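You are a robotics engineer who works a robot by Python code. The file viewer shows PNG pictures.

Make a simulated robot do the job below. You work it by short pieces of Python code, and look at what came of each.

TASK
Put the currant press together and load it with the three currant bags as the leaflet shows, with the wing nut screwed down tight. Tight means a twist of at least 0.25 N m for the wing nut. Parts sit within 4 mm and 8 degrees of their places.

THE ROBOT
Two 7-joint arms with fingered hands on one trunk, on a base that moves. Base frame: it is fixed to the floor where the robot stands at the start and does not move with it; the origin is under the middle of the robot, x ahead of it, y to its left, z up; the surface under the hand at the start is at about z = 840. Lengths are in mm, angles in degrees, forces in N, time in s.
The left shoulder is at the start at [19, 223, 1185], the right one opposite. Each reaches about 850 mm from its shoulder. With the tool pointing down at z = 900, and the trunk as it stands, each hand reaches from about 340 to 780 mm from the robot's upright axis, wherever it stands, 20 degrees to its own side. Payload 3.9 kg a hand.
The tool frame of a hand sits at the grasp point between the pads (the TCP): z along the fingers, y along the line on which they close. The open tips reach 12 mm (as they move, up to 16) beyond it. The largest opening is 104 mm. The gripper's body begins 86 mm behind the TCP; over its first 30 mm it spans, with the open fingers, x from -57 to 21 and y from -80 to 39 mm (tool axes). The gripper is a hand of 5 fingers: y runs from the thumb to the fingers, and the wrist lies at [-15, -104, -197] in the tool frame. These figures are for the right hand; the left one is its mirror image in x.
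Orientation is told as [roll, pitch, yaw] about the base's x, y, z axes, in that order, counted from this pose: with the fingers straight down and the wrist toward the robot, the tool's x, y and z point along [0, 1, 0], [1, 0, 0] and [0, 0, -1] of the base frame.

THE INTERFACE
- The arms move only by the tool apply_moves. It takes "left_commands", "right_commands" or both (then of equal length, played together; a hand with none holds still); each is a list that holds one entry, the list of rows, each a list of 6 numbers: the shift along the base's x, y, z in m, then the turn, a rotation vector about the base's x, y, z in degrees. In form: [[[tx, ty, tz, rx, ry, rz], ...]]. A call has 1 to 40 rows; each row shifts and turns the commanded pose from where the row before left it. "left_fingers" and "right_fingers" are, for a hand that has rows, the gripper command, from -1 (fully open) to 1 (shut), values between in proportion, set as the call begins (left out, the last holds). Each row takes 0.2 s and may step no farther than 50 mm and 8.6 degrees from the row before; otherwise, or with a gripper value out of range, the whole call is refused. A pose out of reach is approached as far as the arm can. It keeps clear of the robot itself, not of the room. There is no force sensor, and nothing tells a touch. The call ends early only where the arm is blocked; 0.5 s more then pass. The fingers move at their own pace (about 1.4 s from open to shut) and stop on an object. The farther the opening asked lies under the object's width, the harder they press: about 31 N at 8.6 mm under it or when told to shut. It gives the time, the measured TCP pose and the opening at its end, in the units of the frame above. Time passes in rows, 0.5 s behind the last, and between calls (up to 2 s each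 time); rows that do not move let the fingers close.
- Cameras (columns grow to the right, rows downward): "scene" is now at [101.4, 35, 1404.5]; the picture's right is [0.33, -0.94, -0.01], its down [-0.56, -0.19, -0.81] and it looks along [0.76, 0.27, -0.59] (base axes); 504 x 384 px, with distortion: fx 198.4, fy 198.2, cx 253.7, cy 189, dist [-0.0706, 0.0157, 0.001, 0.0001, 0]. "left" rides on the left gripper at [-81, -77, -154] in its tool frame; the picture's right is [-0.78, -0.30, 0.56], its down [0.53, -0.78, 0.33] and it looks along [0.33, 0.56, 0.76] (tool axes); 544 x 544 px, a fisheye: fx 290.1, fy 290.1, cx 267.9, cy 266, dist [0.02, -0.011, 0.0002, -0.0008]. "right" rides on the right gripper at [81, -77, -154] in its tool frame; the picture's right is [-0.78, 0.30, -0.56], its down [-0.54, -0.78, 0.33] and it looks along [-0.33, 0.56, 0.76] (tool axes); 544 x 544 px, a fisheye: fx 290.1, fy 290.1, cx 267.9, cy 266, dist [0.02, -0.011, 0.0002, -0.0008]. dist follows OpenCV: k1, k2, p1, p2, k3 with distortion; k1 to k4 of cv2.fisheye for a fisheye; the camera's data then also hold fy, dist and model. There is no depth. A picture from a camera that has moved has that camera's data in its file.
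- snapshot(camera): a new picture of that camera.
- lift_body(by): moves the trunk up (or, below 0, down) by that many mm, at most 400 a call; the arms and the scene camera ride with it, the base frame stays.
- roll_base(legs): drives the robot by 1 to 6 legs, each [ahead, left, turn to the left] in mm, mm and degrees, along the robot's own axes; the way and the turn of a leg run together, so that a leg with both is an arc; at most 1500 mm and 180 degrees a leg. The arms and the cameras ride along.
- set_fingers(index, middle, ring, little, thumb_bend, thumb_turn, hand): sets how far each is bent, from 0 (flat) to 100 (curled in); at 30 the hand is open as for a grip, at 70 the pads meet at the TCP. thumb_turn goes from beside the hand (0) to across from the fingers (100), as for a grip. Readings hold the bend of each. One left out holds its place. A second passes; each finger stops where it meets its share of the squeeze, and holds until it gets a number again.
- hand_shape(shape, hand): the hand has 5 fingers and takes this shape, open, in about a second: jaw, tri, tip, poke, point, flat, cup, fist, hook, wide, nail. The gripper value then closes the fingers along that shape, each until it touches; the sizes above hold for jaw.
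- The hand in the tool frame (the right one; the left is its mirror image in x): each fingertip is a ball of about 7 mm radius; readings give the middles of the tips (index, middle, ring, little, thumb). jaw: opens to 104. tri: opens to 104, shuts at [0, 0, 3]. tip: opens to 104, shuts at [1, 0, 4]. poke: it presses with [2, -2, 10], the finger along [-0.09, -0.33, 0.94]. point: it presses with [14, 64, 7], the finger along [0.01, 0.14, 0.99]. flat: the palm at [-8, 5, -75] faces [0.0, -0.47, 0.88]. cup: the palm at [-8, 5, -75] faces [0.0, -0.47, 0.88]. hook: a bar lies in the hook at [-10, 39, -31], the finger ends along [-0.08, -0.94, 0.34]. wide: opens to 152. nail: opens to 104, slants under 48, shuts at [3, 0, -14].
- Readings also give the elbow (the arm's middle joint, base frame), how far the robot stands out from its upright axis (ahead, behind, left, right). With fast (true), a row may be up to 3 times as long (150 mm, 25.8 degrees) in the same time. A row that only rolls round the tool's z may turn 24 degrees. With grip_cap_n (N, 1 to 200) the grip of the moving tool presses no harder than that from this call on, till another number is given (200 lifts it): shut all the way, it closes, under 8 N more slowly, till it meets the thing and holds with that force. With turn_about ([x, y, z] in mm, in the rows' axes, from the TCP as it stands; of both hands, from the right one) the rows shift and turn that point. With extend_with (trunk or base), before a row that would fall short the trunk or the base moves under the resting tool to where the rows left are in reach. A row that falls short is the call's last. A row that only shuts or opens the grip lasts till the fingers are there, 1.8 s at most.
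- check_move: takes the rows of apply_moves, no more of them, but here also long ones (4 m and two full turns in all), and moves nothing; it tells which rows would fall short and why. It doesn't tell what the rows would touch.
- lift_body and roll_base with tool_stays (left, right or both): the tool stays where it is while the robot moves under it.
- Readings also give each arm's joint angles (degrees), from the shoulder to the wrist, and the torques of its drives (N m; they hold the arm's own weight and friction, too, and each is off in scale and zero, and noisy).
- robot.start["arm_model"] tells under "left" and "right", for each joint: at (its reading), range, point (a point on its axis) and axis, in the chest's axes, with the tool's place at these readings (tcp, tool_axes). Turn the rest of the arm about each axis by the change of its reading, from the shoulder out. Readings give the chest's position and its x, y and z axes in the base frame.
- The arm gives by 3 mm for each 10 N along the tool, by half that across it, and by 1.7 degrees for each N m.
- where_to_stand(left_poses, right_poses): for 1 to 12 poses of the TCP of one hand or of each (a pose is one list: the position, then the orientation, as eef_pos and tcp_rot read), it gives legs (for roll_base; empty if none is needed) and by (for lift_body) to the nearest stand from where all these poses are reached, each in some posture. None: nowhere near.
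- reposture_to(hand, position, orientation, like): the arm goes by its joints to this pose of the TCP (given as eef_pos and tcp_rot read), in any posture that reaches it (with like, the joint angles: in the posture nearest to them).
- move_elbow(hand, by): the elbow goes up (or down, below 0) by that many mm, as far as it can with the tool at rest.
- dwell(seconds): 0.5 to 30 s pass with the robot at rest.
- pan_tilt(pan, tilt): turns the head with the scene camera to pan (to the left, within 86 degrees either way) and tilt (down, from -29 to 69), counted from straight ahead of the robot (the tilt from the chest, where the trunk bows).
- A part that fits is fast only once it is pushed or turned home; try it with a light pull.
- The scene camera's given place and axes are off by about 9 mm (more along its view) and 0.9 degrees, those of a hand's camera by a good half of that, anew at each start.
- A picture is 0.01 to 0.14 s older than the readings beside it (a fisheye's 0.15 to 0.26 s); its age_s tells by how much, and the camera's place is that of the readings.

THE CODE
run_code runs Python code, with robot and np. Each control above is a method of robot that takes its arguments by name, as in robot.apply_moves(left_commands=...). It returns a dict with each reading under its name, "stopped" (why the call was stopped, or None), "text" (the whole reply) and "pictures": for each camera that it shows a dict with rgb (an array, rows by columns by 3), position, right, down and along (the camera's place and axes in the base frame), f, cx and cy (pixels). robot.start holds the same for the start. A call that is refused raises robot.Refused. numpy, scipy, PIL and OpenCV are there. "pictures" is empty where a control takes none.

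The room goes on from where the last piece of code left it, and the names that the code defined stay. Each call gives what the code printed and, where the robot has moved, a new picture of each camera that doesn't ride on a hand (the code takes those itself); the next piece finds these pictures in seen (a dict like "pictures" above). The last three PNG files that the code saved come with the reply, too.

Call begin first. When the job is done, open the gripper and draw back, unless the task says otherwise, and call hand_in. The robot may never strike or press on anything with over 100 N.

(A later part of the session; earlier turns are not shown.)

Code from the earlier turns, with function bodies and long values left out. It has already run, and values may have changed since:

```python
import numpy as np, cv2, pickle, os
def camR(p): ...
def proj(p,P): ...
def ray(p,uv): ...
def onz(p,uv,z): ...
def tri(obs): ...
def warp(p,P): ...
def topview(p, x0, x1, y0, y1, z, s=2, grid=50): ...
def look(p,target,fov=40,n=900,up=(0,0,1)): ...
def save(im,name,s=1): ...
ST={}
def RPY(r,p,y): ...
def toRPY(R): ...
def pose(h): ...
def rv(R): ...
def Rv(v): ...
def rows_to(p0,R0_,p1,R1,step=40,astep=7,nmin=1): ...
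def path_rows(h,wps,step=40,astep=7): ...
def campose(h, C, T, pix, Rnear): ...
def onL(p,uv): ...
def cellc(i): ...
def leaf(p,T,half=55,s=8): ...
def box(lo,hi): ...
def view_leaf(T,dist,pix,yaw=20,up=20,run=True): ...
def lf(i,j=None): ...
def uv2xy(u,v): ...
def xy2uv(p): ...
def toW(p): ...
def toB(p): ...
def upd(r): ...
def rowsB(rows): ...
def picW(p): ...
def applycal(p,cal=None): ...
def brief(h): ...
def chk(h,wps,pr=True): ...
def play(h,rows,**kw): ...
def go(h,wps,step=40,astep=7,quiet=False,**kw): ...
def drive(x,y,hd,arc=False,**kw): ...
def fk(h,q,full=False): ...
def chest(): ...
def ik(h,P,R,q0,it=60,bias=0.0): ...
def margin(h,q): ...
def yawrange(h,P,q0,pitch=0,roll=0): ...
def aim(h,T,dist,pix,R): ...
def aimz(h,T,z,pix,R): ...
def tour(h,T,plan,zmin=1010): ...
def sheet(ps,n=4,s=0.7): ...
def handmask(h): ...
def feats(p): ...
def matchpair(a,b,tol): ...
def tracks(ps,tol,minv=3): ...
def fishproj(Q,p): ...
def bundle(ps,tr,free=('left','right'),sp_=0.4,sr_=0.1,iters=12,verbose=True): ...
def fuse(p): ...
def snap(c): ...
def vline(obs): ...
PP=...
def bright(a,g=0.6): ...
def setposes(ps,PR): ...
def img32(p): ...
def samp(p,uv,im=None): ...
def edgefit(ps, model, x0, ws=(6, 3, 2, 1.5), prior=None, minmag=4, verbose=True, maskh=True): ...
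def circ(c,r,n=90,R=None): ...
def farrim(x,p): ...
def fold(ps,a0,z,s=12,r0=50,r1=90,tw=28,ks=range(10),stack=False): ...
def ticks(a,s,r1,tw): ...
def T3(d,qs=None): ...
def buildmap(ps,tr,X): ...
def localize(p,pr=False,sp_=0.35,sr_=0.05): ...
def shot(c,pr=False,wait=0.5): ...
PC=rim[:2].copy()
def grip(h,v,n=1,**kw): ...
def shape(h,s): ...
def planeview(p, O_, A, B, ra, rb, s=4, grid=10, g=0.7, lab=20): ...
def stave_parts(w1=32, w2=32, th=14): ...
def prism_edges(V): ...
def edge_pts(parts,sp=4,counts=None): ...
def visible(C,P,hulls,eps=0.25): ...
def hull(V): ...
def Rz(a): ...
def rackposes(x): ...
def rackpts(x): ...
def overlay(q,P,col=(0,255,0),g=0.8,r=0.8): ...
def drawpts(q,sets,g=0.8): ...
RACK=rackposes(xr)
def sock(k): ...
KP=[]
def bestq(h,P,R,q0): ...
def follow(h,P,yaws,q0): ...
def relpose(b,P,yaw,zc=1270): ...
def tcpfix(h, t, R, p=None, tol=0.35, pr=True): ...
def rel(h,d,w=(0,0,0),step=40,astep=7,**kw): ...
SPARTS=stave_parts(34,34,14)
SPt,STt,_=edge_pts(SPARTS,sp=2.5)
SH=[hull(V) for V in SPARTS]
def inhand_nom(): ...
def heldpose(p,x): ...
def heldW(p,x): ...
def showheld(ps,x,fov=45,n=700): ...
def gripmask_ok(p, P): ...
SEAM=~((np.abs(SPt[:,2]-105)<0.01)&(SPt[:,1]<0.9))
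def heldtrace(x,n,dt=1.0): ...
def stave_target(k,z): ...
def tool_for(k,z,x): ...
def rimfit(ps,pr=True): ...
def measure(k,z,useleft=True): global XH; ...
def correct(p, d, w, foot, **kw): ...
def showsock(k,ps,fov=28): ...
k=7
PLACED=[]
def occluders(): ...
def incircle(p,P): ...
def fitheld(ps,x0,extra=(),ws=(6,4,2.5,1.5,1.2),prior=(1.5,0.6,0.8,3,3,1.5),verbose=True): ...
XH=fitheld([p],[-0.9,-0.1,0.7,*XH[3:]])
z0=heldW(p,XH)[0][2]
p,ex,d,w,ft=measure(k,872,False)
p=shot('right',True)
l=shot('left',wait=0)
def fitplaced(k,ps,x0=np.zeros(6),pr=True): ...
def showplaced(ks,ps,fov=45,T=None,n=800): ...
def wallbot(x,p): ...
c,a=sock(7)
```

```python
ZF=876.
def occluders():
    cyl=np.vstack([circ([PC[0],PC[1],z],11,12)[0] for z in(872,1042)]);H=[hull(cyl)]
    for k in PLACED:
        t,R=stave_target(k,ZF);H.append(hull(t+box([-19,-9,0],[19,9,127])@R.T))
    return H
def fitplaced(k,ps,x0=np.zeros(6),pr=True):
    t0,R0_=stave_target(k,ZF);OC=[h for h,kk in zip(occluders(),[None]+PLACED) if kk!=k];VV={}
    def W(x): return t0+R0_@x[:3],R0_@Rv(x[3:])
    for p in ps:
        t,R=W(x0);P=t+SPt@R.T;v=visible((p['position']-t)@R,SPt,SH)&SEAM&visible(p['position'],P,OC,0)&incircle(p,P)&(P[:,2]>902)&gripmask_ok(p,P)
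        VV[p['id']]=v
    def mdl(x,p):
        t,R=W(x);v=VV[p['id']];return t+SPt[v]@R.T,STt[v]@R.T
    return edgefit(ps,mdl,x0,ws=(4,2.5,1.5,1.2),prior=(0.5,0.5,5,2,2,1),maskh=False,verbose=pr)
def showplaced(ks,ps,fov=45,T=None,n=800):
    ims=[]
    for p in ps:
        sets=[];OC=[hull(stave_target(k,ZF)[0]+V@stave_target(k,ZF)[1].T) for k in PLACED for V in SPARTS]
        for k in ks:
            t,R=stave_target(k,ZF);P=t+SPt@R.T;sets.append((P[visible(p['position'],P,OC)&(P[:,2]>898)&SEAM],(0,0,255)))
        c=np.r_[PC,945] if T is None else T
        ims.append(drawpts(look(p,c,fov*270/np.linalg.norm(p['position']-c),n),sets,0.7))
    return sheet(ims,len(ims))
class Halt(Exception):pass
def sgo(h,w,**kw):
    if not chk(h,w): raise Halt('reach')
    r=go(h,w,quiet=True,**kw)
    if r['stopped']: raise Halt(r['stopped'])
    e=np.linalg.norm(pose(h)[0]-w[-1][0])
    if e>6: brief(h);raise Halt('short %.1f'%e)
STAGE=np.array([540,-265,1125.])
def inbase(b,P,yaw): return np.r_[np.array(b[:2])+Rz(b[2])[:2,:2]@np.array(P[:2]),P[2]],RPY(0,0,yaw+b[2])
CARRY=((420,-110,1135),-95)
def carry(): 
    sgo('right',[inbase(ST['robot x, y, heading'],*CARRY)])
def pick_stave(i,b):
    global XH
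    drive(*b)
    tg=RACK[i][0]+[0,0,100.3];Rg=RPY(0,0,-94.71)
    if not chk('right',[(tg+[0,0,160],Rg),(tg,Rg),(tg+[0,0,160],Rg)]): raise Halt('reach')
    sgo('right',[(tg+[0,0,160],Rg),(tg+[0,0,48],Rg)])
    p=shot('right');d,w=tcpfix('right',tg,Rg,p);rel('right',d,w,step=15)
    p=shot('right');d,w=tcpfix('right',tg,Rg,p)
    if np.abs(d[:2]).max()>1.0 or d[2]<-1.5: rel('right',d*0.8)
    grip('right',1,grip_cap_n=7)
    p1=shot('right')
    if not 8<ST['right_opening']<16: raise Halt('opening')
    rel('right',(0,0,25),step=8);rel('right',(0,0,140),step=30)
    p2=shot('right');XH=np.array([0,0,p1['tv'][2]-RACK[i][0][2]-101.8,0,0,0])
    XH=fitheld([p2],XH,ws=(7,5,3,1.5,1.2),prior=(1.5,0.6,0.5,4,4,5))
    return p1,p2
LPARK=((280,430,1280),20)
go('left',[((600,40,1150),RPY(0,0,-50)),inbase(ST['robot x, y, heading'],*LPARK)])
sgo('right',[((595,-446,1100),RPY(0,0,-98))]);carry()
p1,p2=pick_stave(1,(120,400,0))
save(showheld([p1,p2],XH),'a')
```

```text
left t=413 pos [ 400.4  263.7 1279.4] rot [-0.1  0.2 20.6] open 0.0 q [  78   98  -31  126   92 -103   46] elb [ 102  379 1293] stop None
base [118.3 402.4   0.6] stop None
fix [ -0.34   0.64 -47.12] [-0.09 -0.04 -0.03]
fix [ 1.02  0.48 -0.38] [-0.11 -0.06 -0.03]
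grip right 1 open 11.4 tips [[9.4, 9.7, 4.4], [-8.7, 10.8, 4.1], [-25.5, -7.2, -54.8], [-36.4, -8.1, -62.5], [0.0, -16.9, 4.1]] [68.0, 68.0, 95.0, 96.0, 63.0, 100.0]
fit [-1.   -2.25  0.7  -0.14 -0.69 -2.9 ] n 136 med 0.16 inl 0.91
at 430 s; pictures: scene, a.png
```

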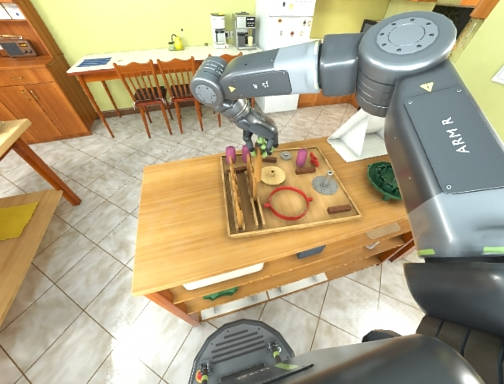

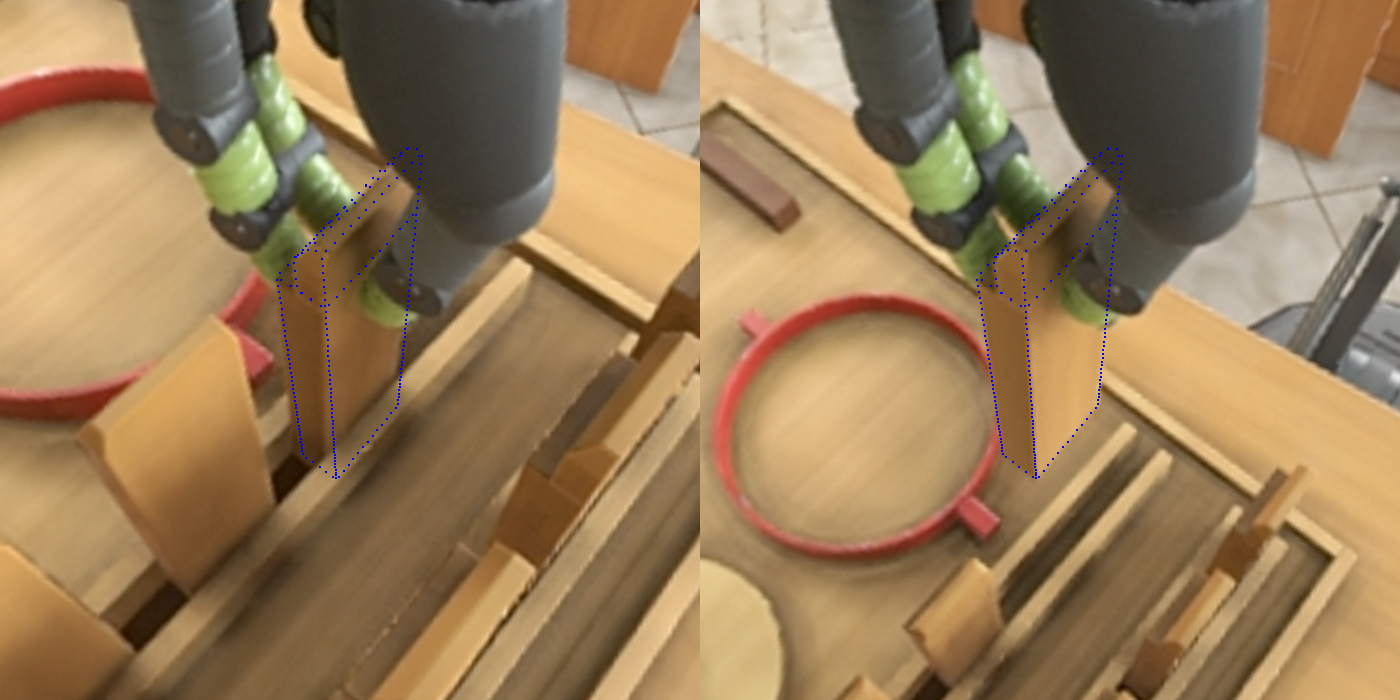

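```python
def refit(p,pr=False):
    global XH
    tp=p['tips'];y=((tp[0,1]+tp[1,1])/2+tp[4,1])/2
    x0=np.r_[XH0[0],y,XH0[2],XH[3:]]
    XH=fitheld([p],x0,ws=(8,5,3,1.5,1.2),prior=(1.2,0.6,0.4,5,5,6),verbose=pr);return XH
def measure(k,z,ro=0,pr=True):
    p=shot('right');refit(p,pr)
    c=rimfit([p],False);off=np.clip(c-PC,-1,1)*0.7
    if np.linalg.norm(c-PC)>2: print('RIM MOVED?',c-PC)
    t,R=heldW(p,XH);tt,Rs=stave_target(k,z);tt=tt+Rs[:,1]*ro+np.r_[off,0];e=Rs.T@(t-tt);w=Rs.T@rv(R@Rs.T)
    with np.printoptions(precision=2):print('   foot err (tang,rad,z)',e,'rot',w,'rim offset',c-PC)
    return p,tt-t,rv(Rs@R.T),t
def arcwp(a,r=90,z=1125,yaw=None): return np.r_[PC+r*Rz(a)[:2,0],z],RPY(0,0,a-360 if yaw is None else yaw)
def route(k):
    a=sock(k)[1];a=a if a>60 else a+360
    w=[(STAGE,RPY(0,0,-95))]
    if a<200:
        w+=[arcwp(160,100,yaw=-134),arcwp(178,95,yaw=-170)]+[arcwp(b) for b in np.arange(a+36*3,a-1,-36) if b<170]
    elif a<300: w+=[arcwp(180,100,yaw=-110)]+[arcwp(b,yaw=(a-360)) for b in np.arange(a-72,a+1,36) if b>200]
    else:
        w+=[arcwp(b,yaw=y) for b,y in[(100,-60),(65,-26)]]+[arcwp(b,yaw=a-360) for b in(406.4,370.4,334.4) if b>a-1]
    return w
def approach(k,b=(130,-175,0)):
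    global XH0,ROUTE
    XH0=XH.copy()
    carry();drive(*b)
    ROUTE=route(k);t,R=tool_for(k,1012,XH);t=t+Rz(sock(k)[1])[:,0]*14
    if not chk('right',ROUTE+[(t,R),(t-[0,0,105],R),tool_for(k,907,XH),tool_for(k,872,XH)]): raise Halt('reach')
    sgo('right',ROUTE+[(t,R)],step=30,astep=7)
    p,d,w,ft=measure(k,1012,14)
    correct(p,d,w,ft);rel('right',(0,0,-102),step=25)
    p,d,w,ft=measure(k,908);correct(p,d,w,ft,step=8)
    for it in range(4):
        p,d,w,ft=measure(k,904)
        if np.abs(d[:2]).max()<0.9 and np.abs(w).max()<1.0: break
        correct(p,d*[0.9,0.9,1],w*0.9,ft)
    else: print('NOT CONVERGED')
    return p,d,ft
def insert(k,p,d,ft):
    rel('right',np.r_[d[:2]*0.5,-(ft[2]-890)],step=4)
    p=shot('right');x=fitheld([p],XH,ws=(8,5,3,1.5,1.2),prior=(1,0.6,6,4,4,5),verbose=False)
    slip=x[2]-XH[2];print('slip',round(slip,1),'tcp z',p['tv'][2].round(1),'rot change',x[3:]-XH[3:])
    if slip<-3.5 or np.abs(x[3:5]-XH[3:5]).max()>6: save(showsock(k,[p],45),'b');raise Halt('stuck')
    rel('right',(0,0,ZF-1.5-(p['tv'][2]-101.8-XH[2])),step=5)
    upd(robot.dwell(seconds=0.5))
    grip('right',0.42);rel('right',(0,0,45),step=15)
    p=shot('right');PLACED.append(k);x=fitplaced(k,[p])
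    return p,x
def retreat():
    t,R=pose('right');sgo('right',[(np.r_[t[:2],1100],R)]+[(np.r_[q[:2],1110],R_) for q,R_ in ROUTE[::-1][1:]],step=45,astep=8.5);carry()
k=6;p,d,ft=approach(k);save(showsock(k,[p],35),'a')
```

```text
base [ 124.8 -177.5   -1. ] stop None
fit [-0.2  -2.74  0.61 -0.06 -0.95 -4.5 ] n 158 med 0.22 inl 0.89
   foot err (tang,rad,z) [-2.1  -0.52  1.91] rot [0.12 0.01 1.67] rim offset [-0.22  0.33]
fit [-0.72 -2.52  0.5   0.05 -0.83 -2.4 ] n 94 med 0.19 inl 0.9
   foot err (tang,rad,z) [ 1.31 13.28 -0.16] rot [-0.31 -0.03 -2.17] rim offset [-0.41  0.33]
fit [-1.3  -3.07  0.65 -0.03  1.34  1.27] n 86 med 0.26 inl 0.84
   foot err (tang,rad,z) [-2.67 -0.75  4.66] rot [-0.06  2.18 -3.53] rim offset [-0.44  0.51]
fit [-1.69 -3.69  0.81 -0.37  3.3   4.52] n 75 med 0.39 inl 0.83
   foot err (tang,rad,z) [-2.15  0.45 -0.16] rot [ 0.68  2.15 -3.54] rim offset [-0.03  0.4 ]
fit [-0.76 -2.6   0.6   0.22 -0.29 -2.25] n 80 med 0.16 inl 0.86
   foot err (tang,rad,z) [ 4.74  0.31 -0.12] rot [-0.73 -3.62  6.19] rim offset [-0.47 -0.13]
fit [-1.14 -2.85  0.59 -0.04  0.72  0.24] n 107 med 0.29 inl 0.86
   foot err (tang,rad,z) [-1.21  1.47  0.4 ] rot [ 0.31  0.8  -1.92] rim offset [-0.23  0.51]
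NOT CONVERGED
at 447 s; pictures: scene, a.png
```

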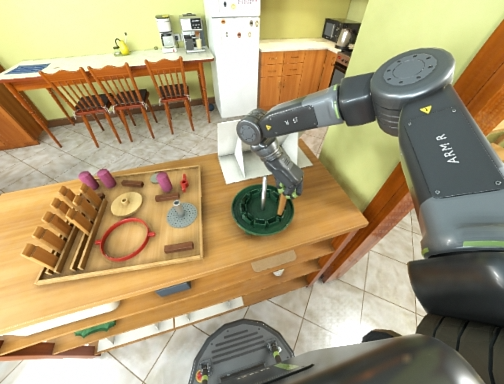

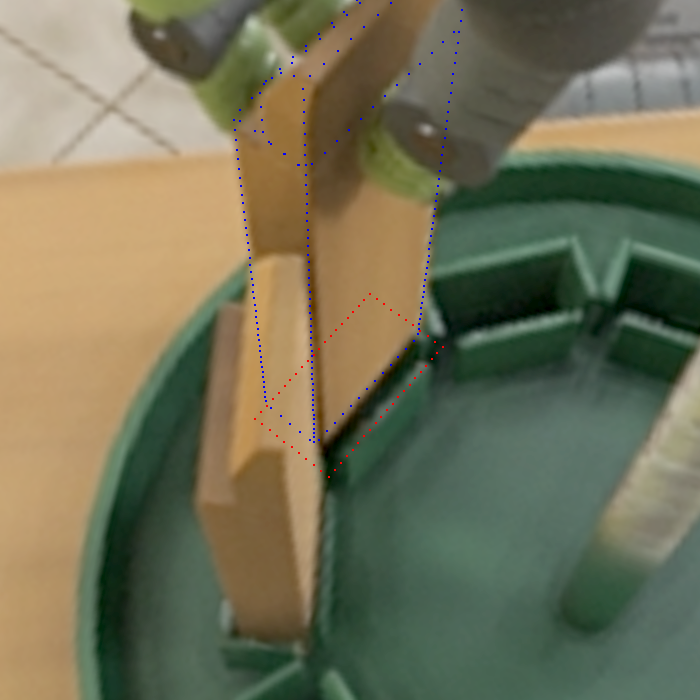

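```python
def occluders(m=3.5):
    cyl=np.vstack([circ([PC[0],PC[1],z],11,12)[0] for z in(872,1042)]);H=[hull(cyl)]
    for k in PLACED:
        t,R=stave_target(k,ZF);H.append(hull(t+box([-17-m,-7-m,0],[17+m,7+m,125+m])@R.T))
    return H
def refit(p,pr=False,tight=False):
    global XH
    tp=p['tips'];y=((tp[0,1]+tp[1,1])/2+tp[4,1])/2
    if tight: XH=fitheld([p],XH,ws=(3,2,1.2),prior=(0.2,0.2,0.1,0.5,0.5,0.2),verbose=pr);return XH
    x0=np.r_[XH0[0],y,XH0[2],XH[3:]]
    XH=fitheld([p],x0,ws=(8,5,3,1.5,1.2),prior=(1.2,0.6,0.4,5,5,6),verbose=pr);return XH
def measure(k,z,ro=0,pr=True):
    p=shot('right');refit(p,pr,tight=(z<990 and (k+1)%10 in PLACED))
    c=rimfit([p],False);off=np.clip(c-PC,-1,1)*0.7
    if np.linalg.norm(c-PC)>2: print('RIM MOVED?',c-PC)
    t,R=heldW(p,XH);tt,Rs=stave_target(k,z);tt=tt+Rs[:,1]*ro+np.r_[off,0];e=Rs.T@(t-tt);w=Rs.T@rv(R@Rs.T)
    with np.printoptions(precision=2):print('   foot err (tang,rad,z)',e,'rot',w,'rim offset',c-PC)
    return p,tt-t,rv(Rs@R.T),t
def descend(k,ro):
    p,d,w,ft=measure(k,1012,ro)
    correct(p,d,w,ft);p,d,w,ft=measure(k,1012,ro);correct(p,d,w,ft);rel('right',(0,0,-102),step=20)
    p,d,w,ft=measure(k,908);correct(p,d,w,ft,step=8)
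    for it in range(4):
        p,d,w,ft=measure(k,904)
        if np.abs(d[:2]).max()<0.9 and np.abs(w).max()<1.0 and abs(d[2])<5: break
        correct(p,d*[0.9,0.9,1],w*0.9,ft)
    else: print('NOT CONVERGED');save(showsock(k,[p],35),'b');raise Halt('nc')
    return p,d,ft
rel('right',Rz(sock(k)[1])[:,0]*10+[0,0,5],step=8);rel('right',(0,0,102),step=25)
XH=np.array([-0.2,-2.74,0.61,-0.06,-0.95,-4.5])
p,d,ft=descend(k,10);save(showsock(k,[p],35),'a')
```

```text
fit [-0.48 -3.06  0.3  -0.25 -0.69 -5.14] n 158 med 0.28 inl 0.92
   foot err (tang,rad,z) [ 3.53  0.21 -0.35] rot [ 0.31 -1.28  4.97] rim offset [-0.4   0.59]
fit [-0.36 -2.96  0.38 -0.25 -0.72 -5.83] n 156 med 0.21 inl 0.89
   foot err (tang,rad,z) [-0.56  0.29  0.32] rot [-0.14 -0.13  1.15] rim offset [-0.39  0.19]
fit [-0.28 -2.97  0.39  0.06 -1.1  -5.71] n 88 med 0.21 inl 0.92
   foot err (tang,rad,z) [-0.79  9.15  3.19] rot [-0.41 -0.43 -0.39] rim offset [0.33 0.46]
fit [-0.29 -2.9   0.38 -0.03 -1.38 -5.61] n 80 med 0.17 inl 0.91
   foot err (tang,rad,z) [ 0.11 -0.28  2.65] rot [ 0.01 -0.    0.03] rim offset [-0.52  0.46]
at 455 s; pictures: scene, a.png
```

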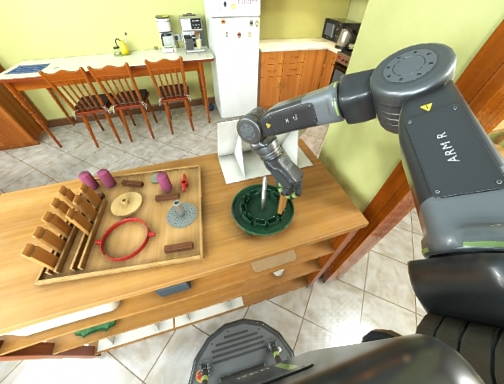

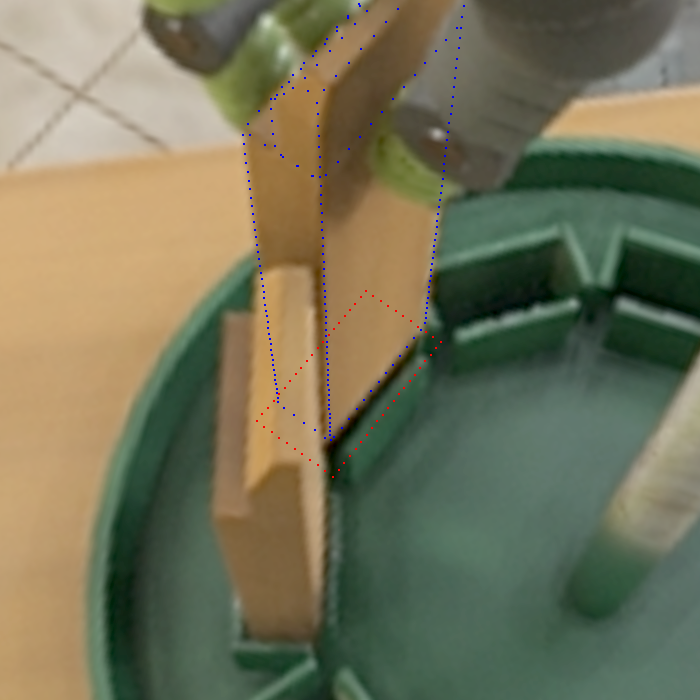

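```python
def insert(k,p,d,ft):
    rel('right',np.r_[d[:2]*0.5,-(ft[2]-889)],step=4)
    p=shot('right');x=fitheld([p],XH,ws=(8,5,3,1.5,1.2),prior=(0.7,0.6,6,2,2,2),verbose=False)
    slip=x[2]-XH[2];print('slip',round(slip,1),'tcp z',p['tv'][2].round(1),'rot change',x[3:]-XH[3:])
    if slip<-3 or np.abs(x[3:5]-XH[3:5]).max()>6: save(showsock(k,[p],45),'b');raise Halt('stuck')
    rel('right',(0,0,ZF-1.5-(p['tv'][2]-101.8-XH[2])),step=5)
    upd(robot.dwell(seconds=0.5))
    grip('right',0.42);rel('right',(0,0,45),step=15)
    p=shot('right');PLACED.append(k);x=fitplaced(k,[p])
    return p,x
p,x=insert(k,p,d,ft);save(showplaced(PLACED,[p],50),'a')
```

```text
slip -0.1 tcp z 992.0 rot change [-0.1 -0.3  0.2]
grip right 0.42 open 27.9 tips [[9.2, 22.0, 4.1], [-8.3, 21.8, 4.8], [-24.4, -8.2, -56.0], [-36.7, -7.8, -61.4], [0.1, -22.7, 3.2]] [58.0, 58.0, 96.0, 96.0, 59.0, 100.0]
fit [ 0.4  -0.87 -3.67 -0.58  1.65 -0.99] n 54 med 0.23 inl 0.87
at 462 s; pictures: scene, a.png
```

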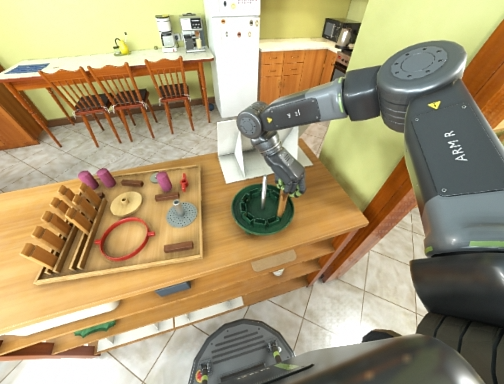

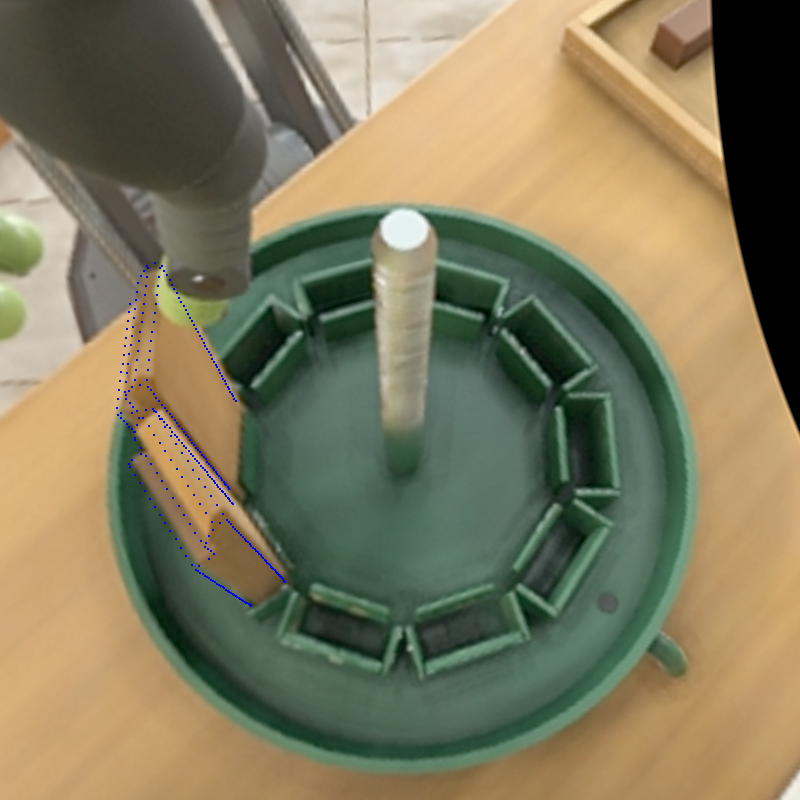

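```python
def approach(k,b=(130,-175,0)):
    global XH0,ROUTE
    XH0=XH.copy()
    carry();drive(*b)
    ROUTE=route(k);t,R=tool_for(k,1012,XH);t=t+Rz(sock(k)[1])[:,0]*12
    if not chk('right',ROUTE+[(t,R),(t-[0,0,105],R),tool_for(k,907,XH),tool_for(k,872,XH)]): raise Halt('reach')
    sgo('right',ROUTE+[(t,R)],step=30,astep=7)
    brief('right')
    return descend(k,12)
def cycle(i,bp,k,b=(130,-175,0)):
    p1,p2=pick_stave(i,bp);a=showheld([p2],XH,45,700)
    p,d,ft=approach(k,b);b_=showsock(k,[p],35)
    p,x=insert(k,p,d,ft);c=showplaced(PLACED,[p],52,n=700)
    save(np.hstack([a,b_,c]),'a',0.9)
    retreat()
retreat()
cycle(5,(120,470,0),8)
```

```text
base [116.1 467.8   0.7] stop None
fix [ -2.54   2.   -47.7 ] [ 0.03  0.1  -0.33]
fix [ 2.47 -1.67 -1.58] [0.08 0.08 0.18]
grip right 1 open 6.4 tips [[10.1, 10.1, 5.0], [-9.2, 11.4, 4.3], [-24.3, -6.6, -57.7], [-36.7, -8.1, -64.1], [-0.7, -14.1, 3.1]] [66.0, 67.0, 97.0, 97.0, 66.0, 100.0]
Traceback (most recent call last):
  File "code64", line 18, in <module>
    cycle(5,(120,470,0),8)
    ~~~~~^^^^^^^^^^^^^^^^^
  File "code64", line 12, in cycle
    p1,p2=pick_stave(i,bp);a=showheld([p2],XH,45,700)
          ~~~~~~~~~~^^^^^^
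  File "code60", line 49, in pick_stave
    if not 8<ST['right_opening']<16: raise Halt('opening')
                                     ^^^^^^^^^^^^^^^^^^^^^
Halt: opening
at 476 s; pictures: scene
```

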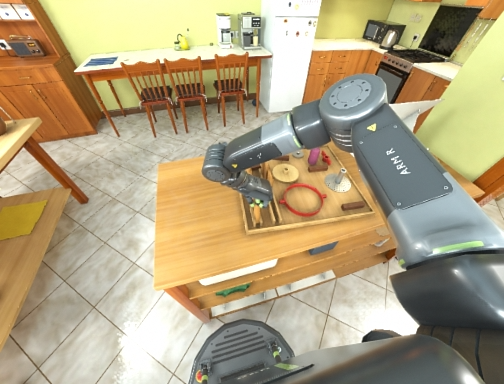

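```python
p=shot('right',True);print(ST['right_opening'],ST['right_fingertips'])
XH=np.array([0,0,p['tv'][2]-RACK[5][0][2]-101.8,0,0,0]);save(showheld([p],XH,50),'a',1.3)
```

```text
loc n 103 near 6 [-0.06 -0.17  0.19 -0.04  0.04  0.06] tcp [575.38 306.44 948.1 ] [  0.08  -0.08 -94.94]
6.4 [[10.6, 8.9, 5.7], [-9.0, 10.4, 3.5], [-24.3, -6.0, -64.3], [-36.8, -6.3, -68.8], [0.4, -14.3, 4.0]]
at 477 s; pictures: scene, a.png
```

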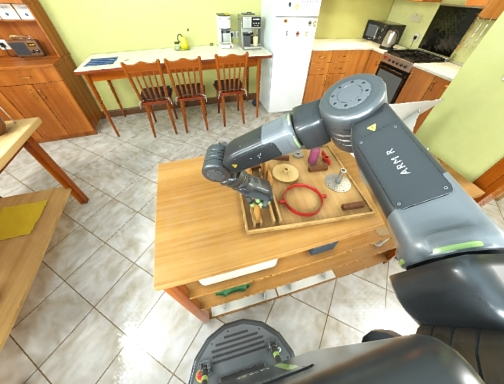

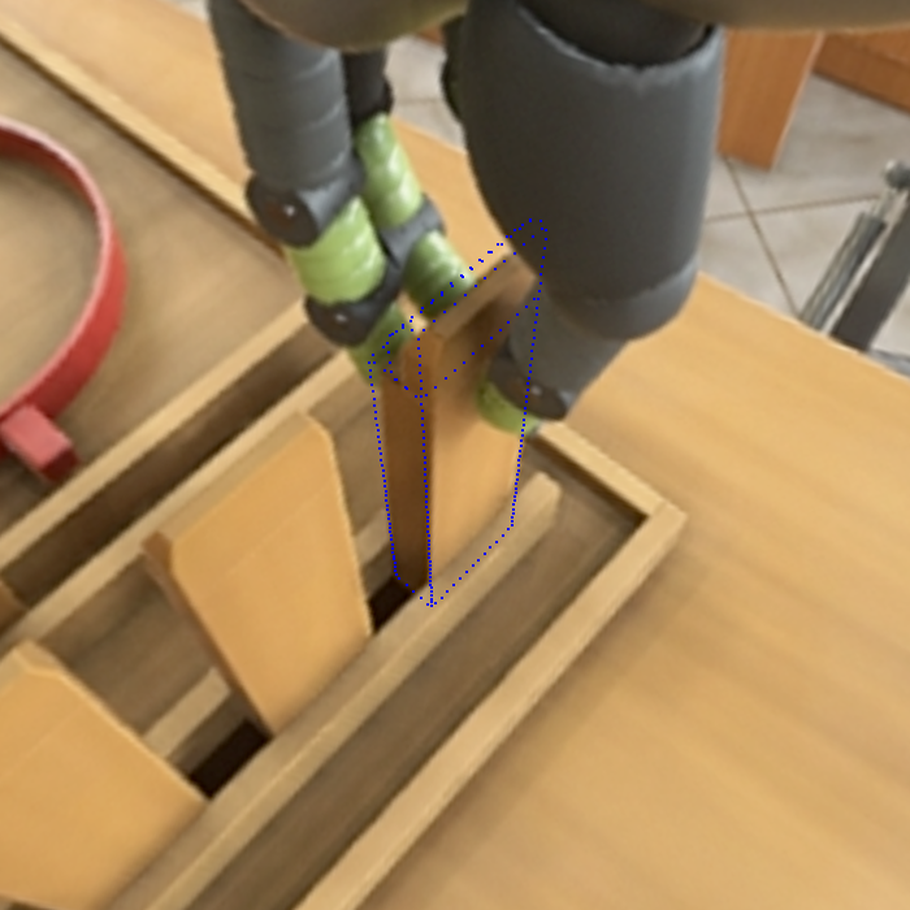

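```python
def pick_lift(i):
    global XH,XH0
    p1=shot('right');tp=p1['tips'];gap=(tp[0,1]+tp[1,1])/2-tp[4,1]
    if not 20<gap<30: raise Halt('opening %.1f'%gap)
    rel('right',(0,0,25),step=8);rel('right',(0,0,140),step=30)
    p2=shot('right');XH=np.array([(p1['Rv'].T@(RACK[i][0]-p1['tv']))[0],0,p1['tv'][2]-RACK[i][0][2]-101.8,0,0,0]);XH0=XH.copy()
    refit(p2,True);refit(p2,True);XH[[0,2]]=XH0[[0,2]]*0.5+XH[[0,2]]*0.5
    return p1,p2
def pick_stave(i,b):
    drive(*b)
    tg=RACK[i][0]+[0,0,100.3];Rg=RPY(0,0,-94.71)
    if not chk('right',[(tg+[0,0,160],Rg),(tg,Rg),(tg+[0,0,160],Rg)]): raise Halt('reach')
    sgo('right',[(tg+[0,0,160],Rg),(tg+[0,0,48],Rg)])
    p=shot('right');d,w=tcpfix('right',tg,Rg,p);rel('right',d*[0.5,0.5,1],w*0.5,step=15)
    p=shot('right');d,w=tcpfix('right',tg,Rg,p)
    if np.abs(d[:2]).max()>1.0 or d[2]<-1.5: rel('right',d*0.8)
    grip('right',1,grip_cap_n=7)
    return pick_lift(i)
def finish(p2,k,b=(130,-175,0)):
    a=showheld([p2],XH,45,700)
    p,d,ft=approach(k,b);b_=showsock(k,[p],35)
    p,x=insert(k,p,d,ft);c=showplaced(PLACED,[p],52,n=700)
    save(np.hstack([a,b_,c]),'a',0.9)
    retreat()
def cycle(i,bp,k,b=(130,-175,0)):
    p1,p2=pick_stave(i,bp);finish(p2,k,b)
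p1,p2=pick_lift(5);finish(p2,8)
```

```text
fit [ 0.1  -1.12 -1.66 -0.39  1.67 -4.09] n 144 med 0.2 inl 0.93
fit [ 0.04 -1.17 -1.63 -0.37  1.74 -3.87] n 155 med 0.19 inl 0.93
base [ 126.8 -189.2   -0.4] stop None
right t=491 pos [ 643.5 -447.6 1111.2] rot [ -1.8   0.3 -65.3] open 6.8 q [ 119   31 -125   93  -97   90  -60] elb [ 392 -565 1399] stop None
fit [ 0.2  -0.91 -1.79  1.47 -1.77 -2.44] n 157 med 0.16 inl 0.94
   foot err (tang,rad,z) [ 6.26 -3.71 -0.44] rot [-1.93 -3.36 -1.27] rim offset [-0.55  0.21]
fit [-0.49 -0.88 -1.82 -0.07 -3.06 -1.13] n 141 med 0.18 inl 0.88
   foot err (tang,rad,z) [ 3.06  3.17 -0.05] rot [ 1.7  -1.5  -1.35] rim offset [-0.35  0.  ]
fit [ 0.36 -1.31 -1.94  1.73 -0.16 -1.72] n 157 med 0.15 inl 0.98
   foot err (tang,rad,z) [-7.28  9.21  2.13] rot [-1.92  2.95  0.52] rim offset [-0.66 -0.01]
fit [ 0.57 -1.4  -2.    1.88 -0.01 -1.99] n 163 med 0.15 inl 0.96
   foot err (tang,rad,z) [-0.08  0.17  5.07] rot [-0.2   0.31  0.26] rim offset [-0.41  0.19]
fit [ 0.5  -1.42 -2.05  1.86  0.   -1.99] n 159 med 0.13 inl 0.98
   foot err (tang,rad,z) [-0.6   1.04  0.55] rot [ 0.2  -0.05  0.3 ] rim offset [-0.59 -0.16]
fit [ 0.52 -1.42 -2.04  1.9   0.04 -1.87] n 161 med 0.16 inl 0.96
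   foot err (tang,rad,z) [0.62 0.29 0.21] rot [ 0.15 -0.08 -0.3 ] rim offset [-0.65  0.02]
slip 0.9 tcp z 988.1 rot change [ 0.6  1.  -0.6]
grip right 0.42 open 27.4 tips [[8.4, 22.2, 3.8], [-8.6, 22.5, 4.1], [-25.5, -5.3, -55.1], [-35.1, -8.0, -64.9], [-0.2, -23.6, 4.2]] [58.0, 58.0, 96.0, 97.0, 60.0, 100.0]
fit [ 0.07 -0.47  0.8   0.54 -0.28  0.  ] n 141 med 0.14 inl 0.93
at 510 s; pictures: scene, a.png
```

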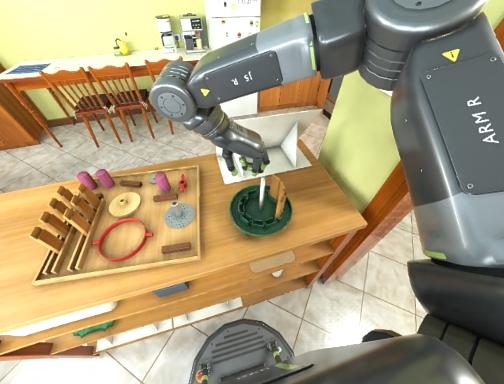

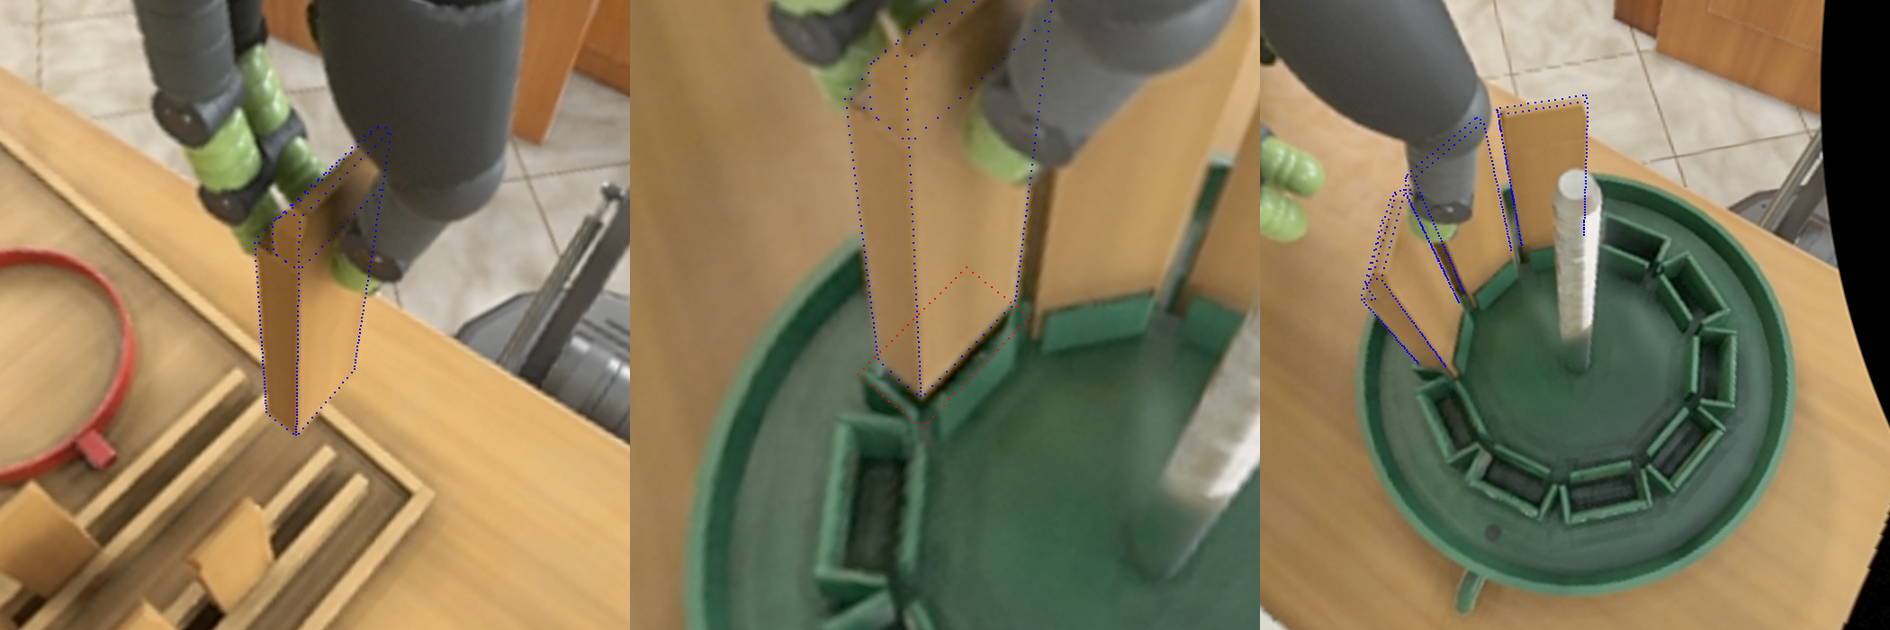

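```python
cycle(6,(120,500,0),9)
```

```text
base [120.  497.   -0.4] stop None
fix [  1.49  -1.49 -51.08] [-0.17  0.02  0.09]
fix [ 0.75 -1.53  2.91] [-0.16  0.02  0.05]
grip right 1 open 6.7 tips [[9.1, 11.7, 4.0], [-9.0, 11.9, 4.2], [-24.9, -7.3, -59.9], [-36.2, -8.2, -65.6], [0.4, -13.0, 2.7]] [66.0, 66.0, 98.0, 99.0, 68.0, 100.0]
fit [-0.63  0.04 -2.72  2.36 -0.58 -0.1 ] n 149 med 0.14 inl 0.95
fit [ 0.51 -1.6  -2.25  6.12  2.6   0.58] n 122 med 0.26 inl 0.92
base [ 124.6 -179.4   -0.9] stop None
right t=536 pos [ 681.8 -412.6 1111. ] rot [ -2.9  -6.1 -24.9] open 8.2 q [ 119   36 -125  101 -115   70  -86] elb [ 381 -588 1394] stop None
fit [-0.03 -0.35 -2.84 -0.03  1.35 -1.63] n 152 med 0.19 inl 0.99
   foot err (tang,rad,z) [ 3.48 13.55 -0.47] rot [ 6.07 -1.59  2.38] rim offset [-0.21 -0.19]
fit [ 0.03 -0.52 -2.74 -0.23  1.29 -1.58] n 149 med 0.2 inl 0.97
   foot err (tang,rad,z) [ 0.17 -0.35 -0.25] rot [ 0.32 -0.05 -0.16] rim offset [ 0.43 -0.21]
fit [-0.8  -0.51 -2.36 -0.55 -0.36  0.8 ] n 137 med 0.19 inl 0.92
   foot err (tang,rad,z) [ 3.9  11.41  3.29] rot [ 0.11 -1.38 -2.52] rim offset [-0.14 -0.02]
fit [-0.83 -0.52 -2.37 -0.48 -0.29  0.68] n 142 med 0.22 inl 0.87
   foot err (tang,rad,z) [ 0.03 -0.41  4.3 ] rot [-0.15 -0.23  0.4 ] rim offset [-0.17  0.27]
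slip -11.3 tcp z 988.8 rot change [ 0.1  1.9 -0.3]
Traceback (most recent call last):
  File "code67", line 1, in <module>
    cycle(6,(120,500,0),9)
    ~~~~~^^^^^^^^^^^^^^^^^
  File "code66", line 27, in cycle
    p1,p2=pick_stave(i,bp);finish(p2,k,b)
                           ~~~~~~^^^^^^^^
  File "code66", line 23, in finish
    p,x=insert(k,p,d,ft);c=showplaced(PLACED,[p],52,n=700)
        ~~~~~~^^^^^^^^^^
  File "code63", line 6, in insert
    if slip<-3 or np.abs(x[3:5]-XH[3:5]).max()>6: save(showsock(k,[p],45),'b');raise Halt('stuck')
                                                                               ^^^^^^^^^^^^^^^^^^^
Halt: stuck
at 543 s; pictures: scene, b.png
```

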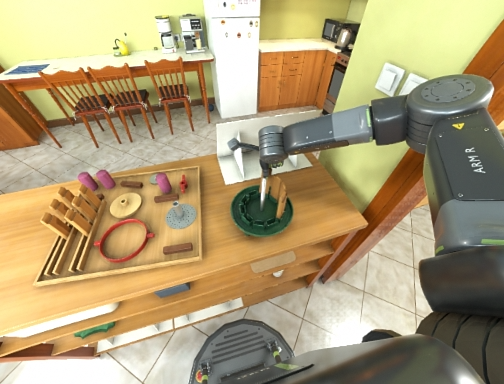

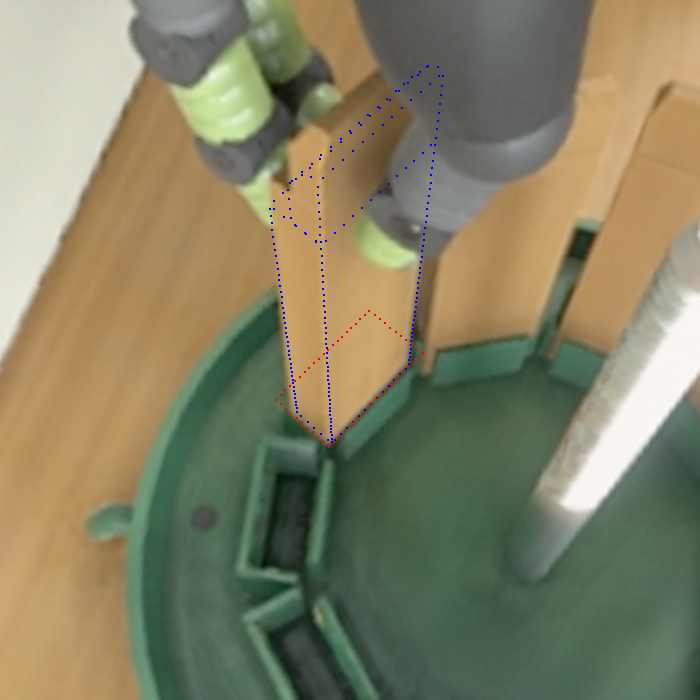

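```python
k=9
p=shot('right');print(ST['right_fingertips'])
XH0=XH.copy();XH0[2]=-13.6;XH[2]=-13.6
for _ in range(2): XH=fitheld([p],XH,ws=(6,4,2.5,1.5,1.2),prior=(1,0.6,4,4,4,5))
t,R=heldW(p,XH);tt,Rs=stave_target(k,898);print('foot',Rs.T@(t-tt),Rs.T@rv(R@Rs.T),'rim',rimfit([p])-PC)
a=showsock(k,[p],30)
rel('right',(0,0,10),step=4)
p=shot('right')
for _ in range(2): XH=fitheld([p],XH,ws=(6,4,2.5,1.5,1.2),prior=(1,0.6,2,4,4,5))
t,R=heldW(p,XH);print('foot',Rs.T@(t-tt),Rs.T@rv(R@Rs.T),'rim',rimfit([p])-PC)
save(np.hstack([a,showsock(k,[p],30)]),'a',1.2)
```

```text
[[7.8, 10.2, 2.5], [-9.5, 11.4, 4.0], [-25.0, -3.8, -66.3], [-36.8, -5.8, -71.8], [0.4, -10.2, 3.1]]
fit [ -0.79  -1.02 -13.34   0.37   2.14  -0.77] n 137 med 0.15 inl 0.92
fit [ -0.59  -1.23 -13.74   0.31   2.08  -0.79] n 138 med 0.13 inl 0.93
fit [ 605.92 -376.27] n 90 med 0.22 inl 0.98
foot [-3.6 -2.7  3. ] [-0.9  2.2  1.8] rim [-0.2 -0.4]
fit [ -0.46  -1.22 -13.27   0.53   2.13  -0.52] n 130 med 0.15 inl 0.93
fit [ -0.47  -1.18 -13.17   0.55   2.12  -0.59] n 129 med 0.15 inl 0.95
fit [ 605.84 -376.17] n 88 med 0.19 inl 0.98
foot [-4.2 -2.2 11.2] [-1.2  2.2  1.6] rim [-0.3 -0.3]
at 545 s; pictures: scene, a.png
```

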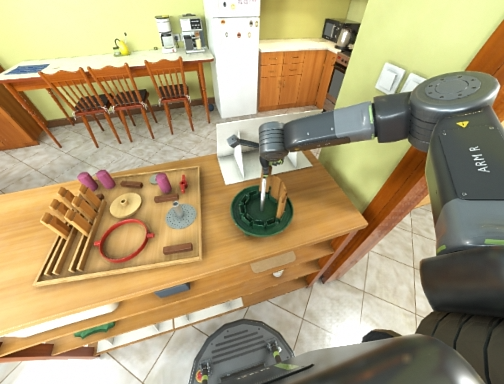

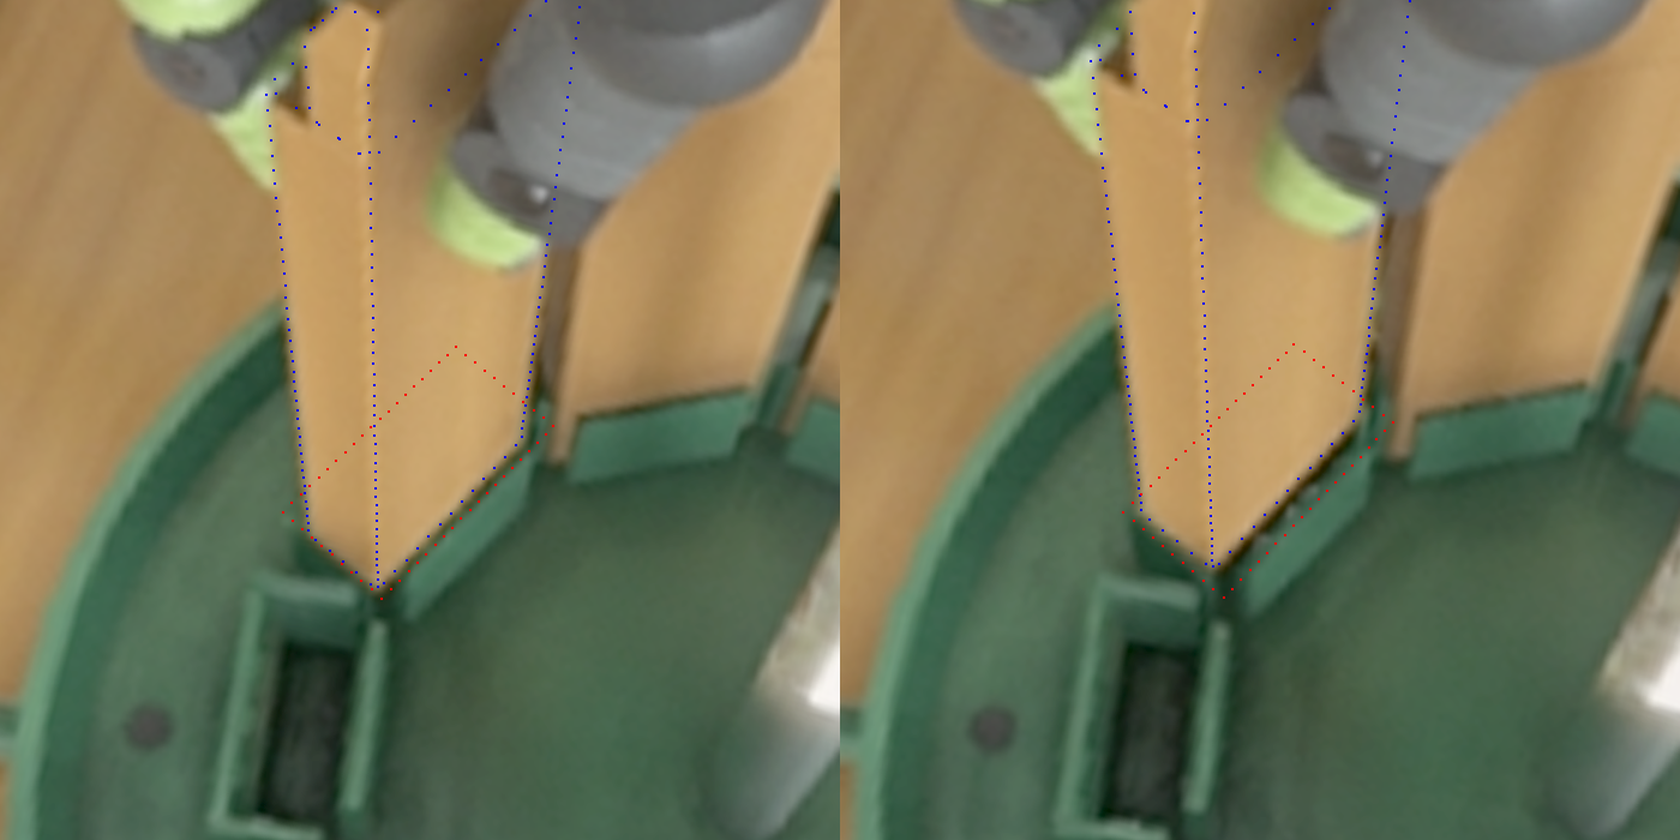

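```python
XH0=XH.copy()
def settle(k,z=903.5,n=6):
    good=0
    for it in range(n):
        p,d,w,ft=measure(k,z,pr=False)
        if np.abs(d[:2]).max()<0.9 and np.abs(w).max()<1.0 and abs(d[2])<1.8: return p,d,ft
        correct(p,d*[0.9,0.9,1],w*0.9,ft)
    print('NOT CONVERGED');save(showsock(k,[p],35),'b');raise Halt('nc')
def enter(k,p,d,ft):
    global XH,XH0
    for tr_ in range(3):
        rel('right',np.r_[d[:2]*0.5,-(ft[2]-893)],step=6)
        p=shot('right');x=XH.copy()
        x=fitheld([p],x,ws=(8,5,3,1.5,1.2),prior=(0.7,0.6,6,2,2,2),verbose=False)
        slip=x[2]-XH[2];zf=heldW(p,x)[0][2];print('slip',round(slip,1),'foot z',zf.round(1),'rot change',x[3:]-XH[3:])
        if zf<896.3: return p
        print('caught on the mouth');rel('right',(0,0,10),step=5);p=shot('right')
        for _ in range(2): x=fitheld([p],x,ws=(6,4,2.5,1.5,1.2),prior=(1,0.6,2,4,4,5),verbose=False)
        XH=x;XH0=x.copy();p,d,ft=settle(k)
    raise Halt('stuck')
p,d,ft=settle(k);p=enter(k,p,d,ft);save(showsock(k,[p],35),'a');print(p['tv'])
```

```text
foot err (tang,rad,z) [-1.94 -0.8   5.41] rot [-0.31  0.5   1.3 ] rim offset [-0.22  0.05]
   foot err (tang,rad,z) [-0.24  0.58 -0.9 ] rot [ 0.19  0.16 -0.15] rim offset [-0.28 -0.23]
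slip -1.8 foot z 895.2 rot change [-0.7 -0.8  1.8]
[ 669.8 -404.8  982.1]
at 548 s; pictures: scene, a.png
```

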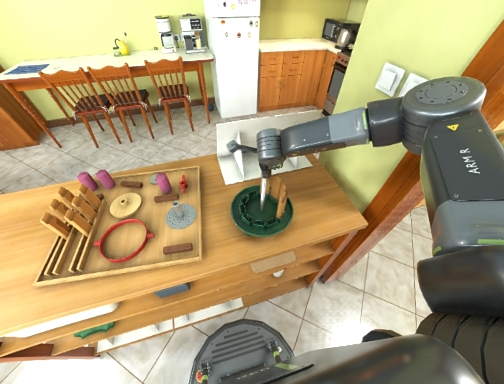

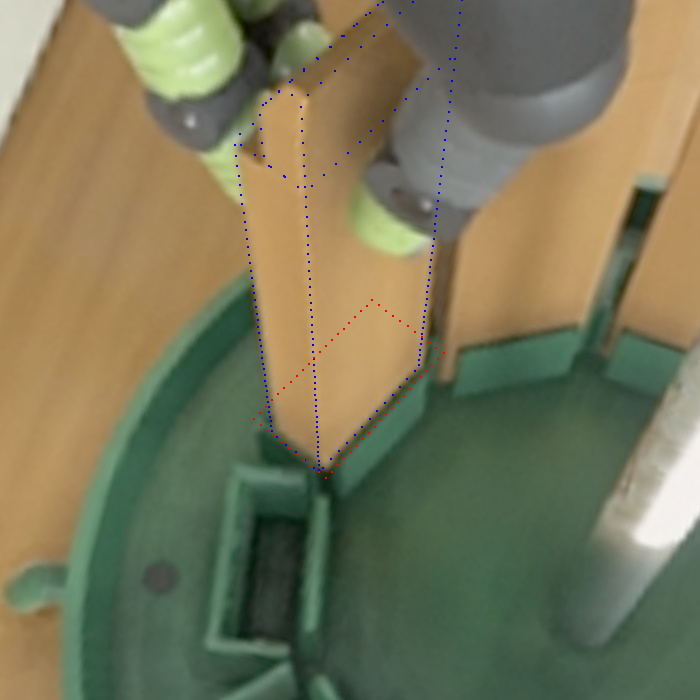

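```python
rel('right',(0,0,-8),step=4);p=shot('right')
x=fitheld([p],XH,ws=(8,5,3,1.5,1.2),prior=(0.7,0.6,6,2,2,2));zf=heldW(p,x)[0][2];print('foot z',zf,p['tv'])
if zf<889:
    grip('right',0.42);rel('right',(0,0,50),step=15)
    p=shot('right');PLACED.append(k);x=fitplaced(k,[p]);save(showplaced(PLACED,[p],52),'a')
```

```text
fit [ -0.52  -1.6  -14.99  -0.91  -0.22   1.75] n 113 med 0.2 inl 0.92
foot z 887.5638362270516 [ 669.9 -405.9  974.4]
grip right 0.42 open 30.5 tips [[8.5, 21.5, 4.1], [-8.7, 21.9, 3.9], [-24.5, -7.1, -56.5], [-36.9, -7.5, -64.1], [0.3, -23.6, 2.8]] [59.0, 59.0, 96.0, 97.0, 59.0, 100.0]
fit [-0.24  0.23 -6.65 -0.73  0.83 -2.76] n 129 med 0.15 inl 0.92
at 553 s; pictures: scene, a.png
```

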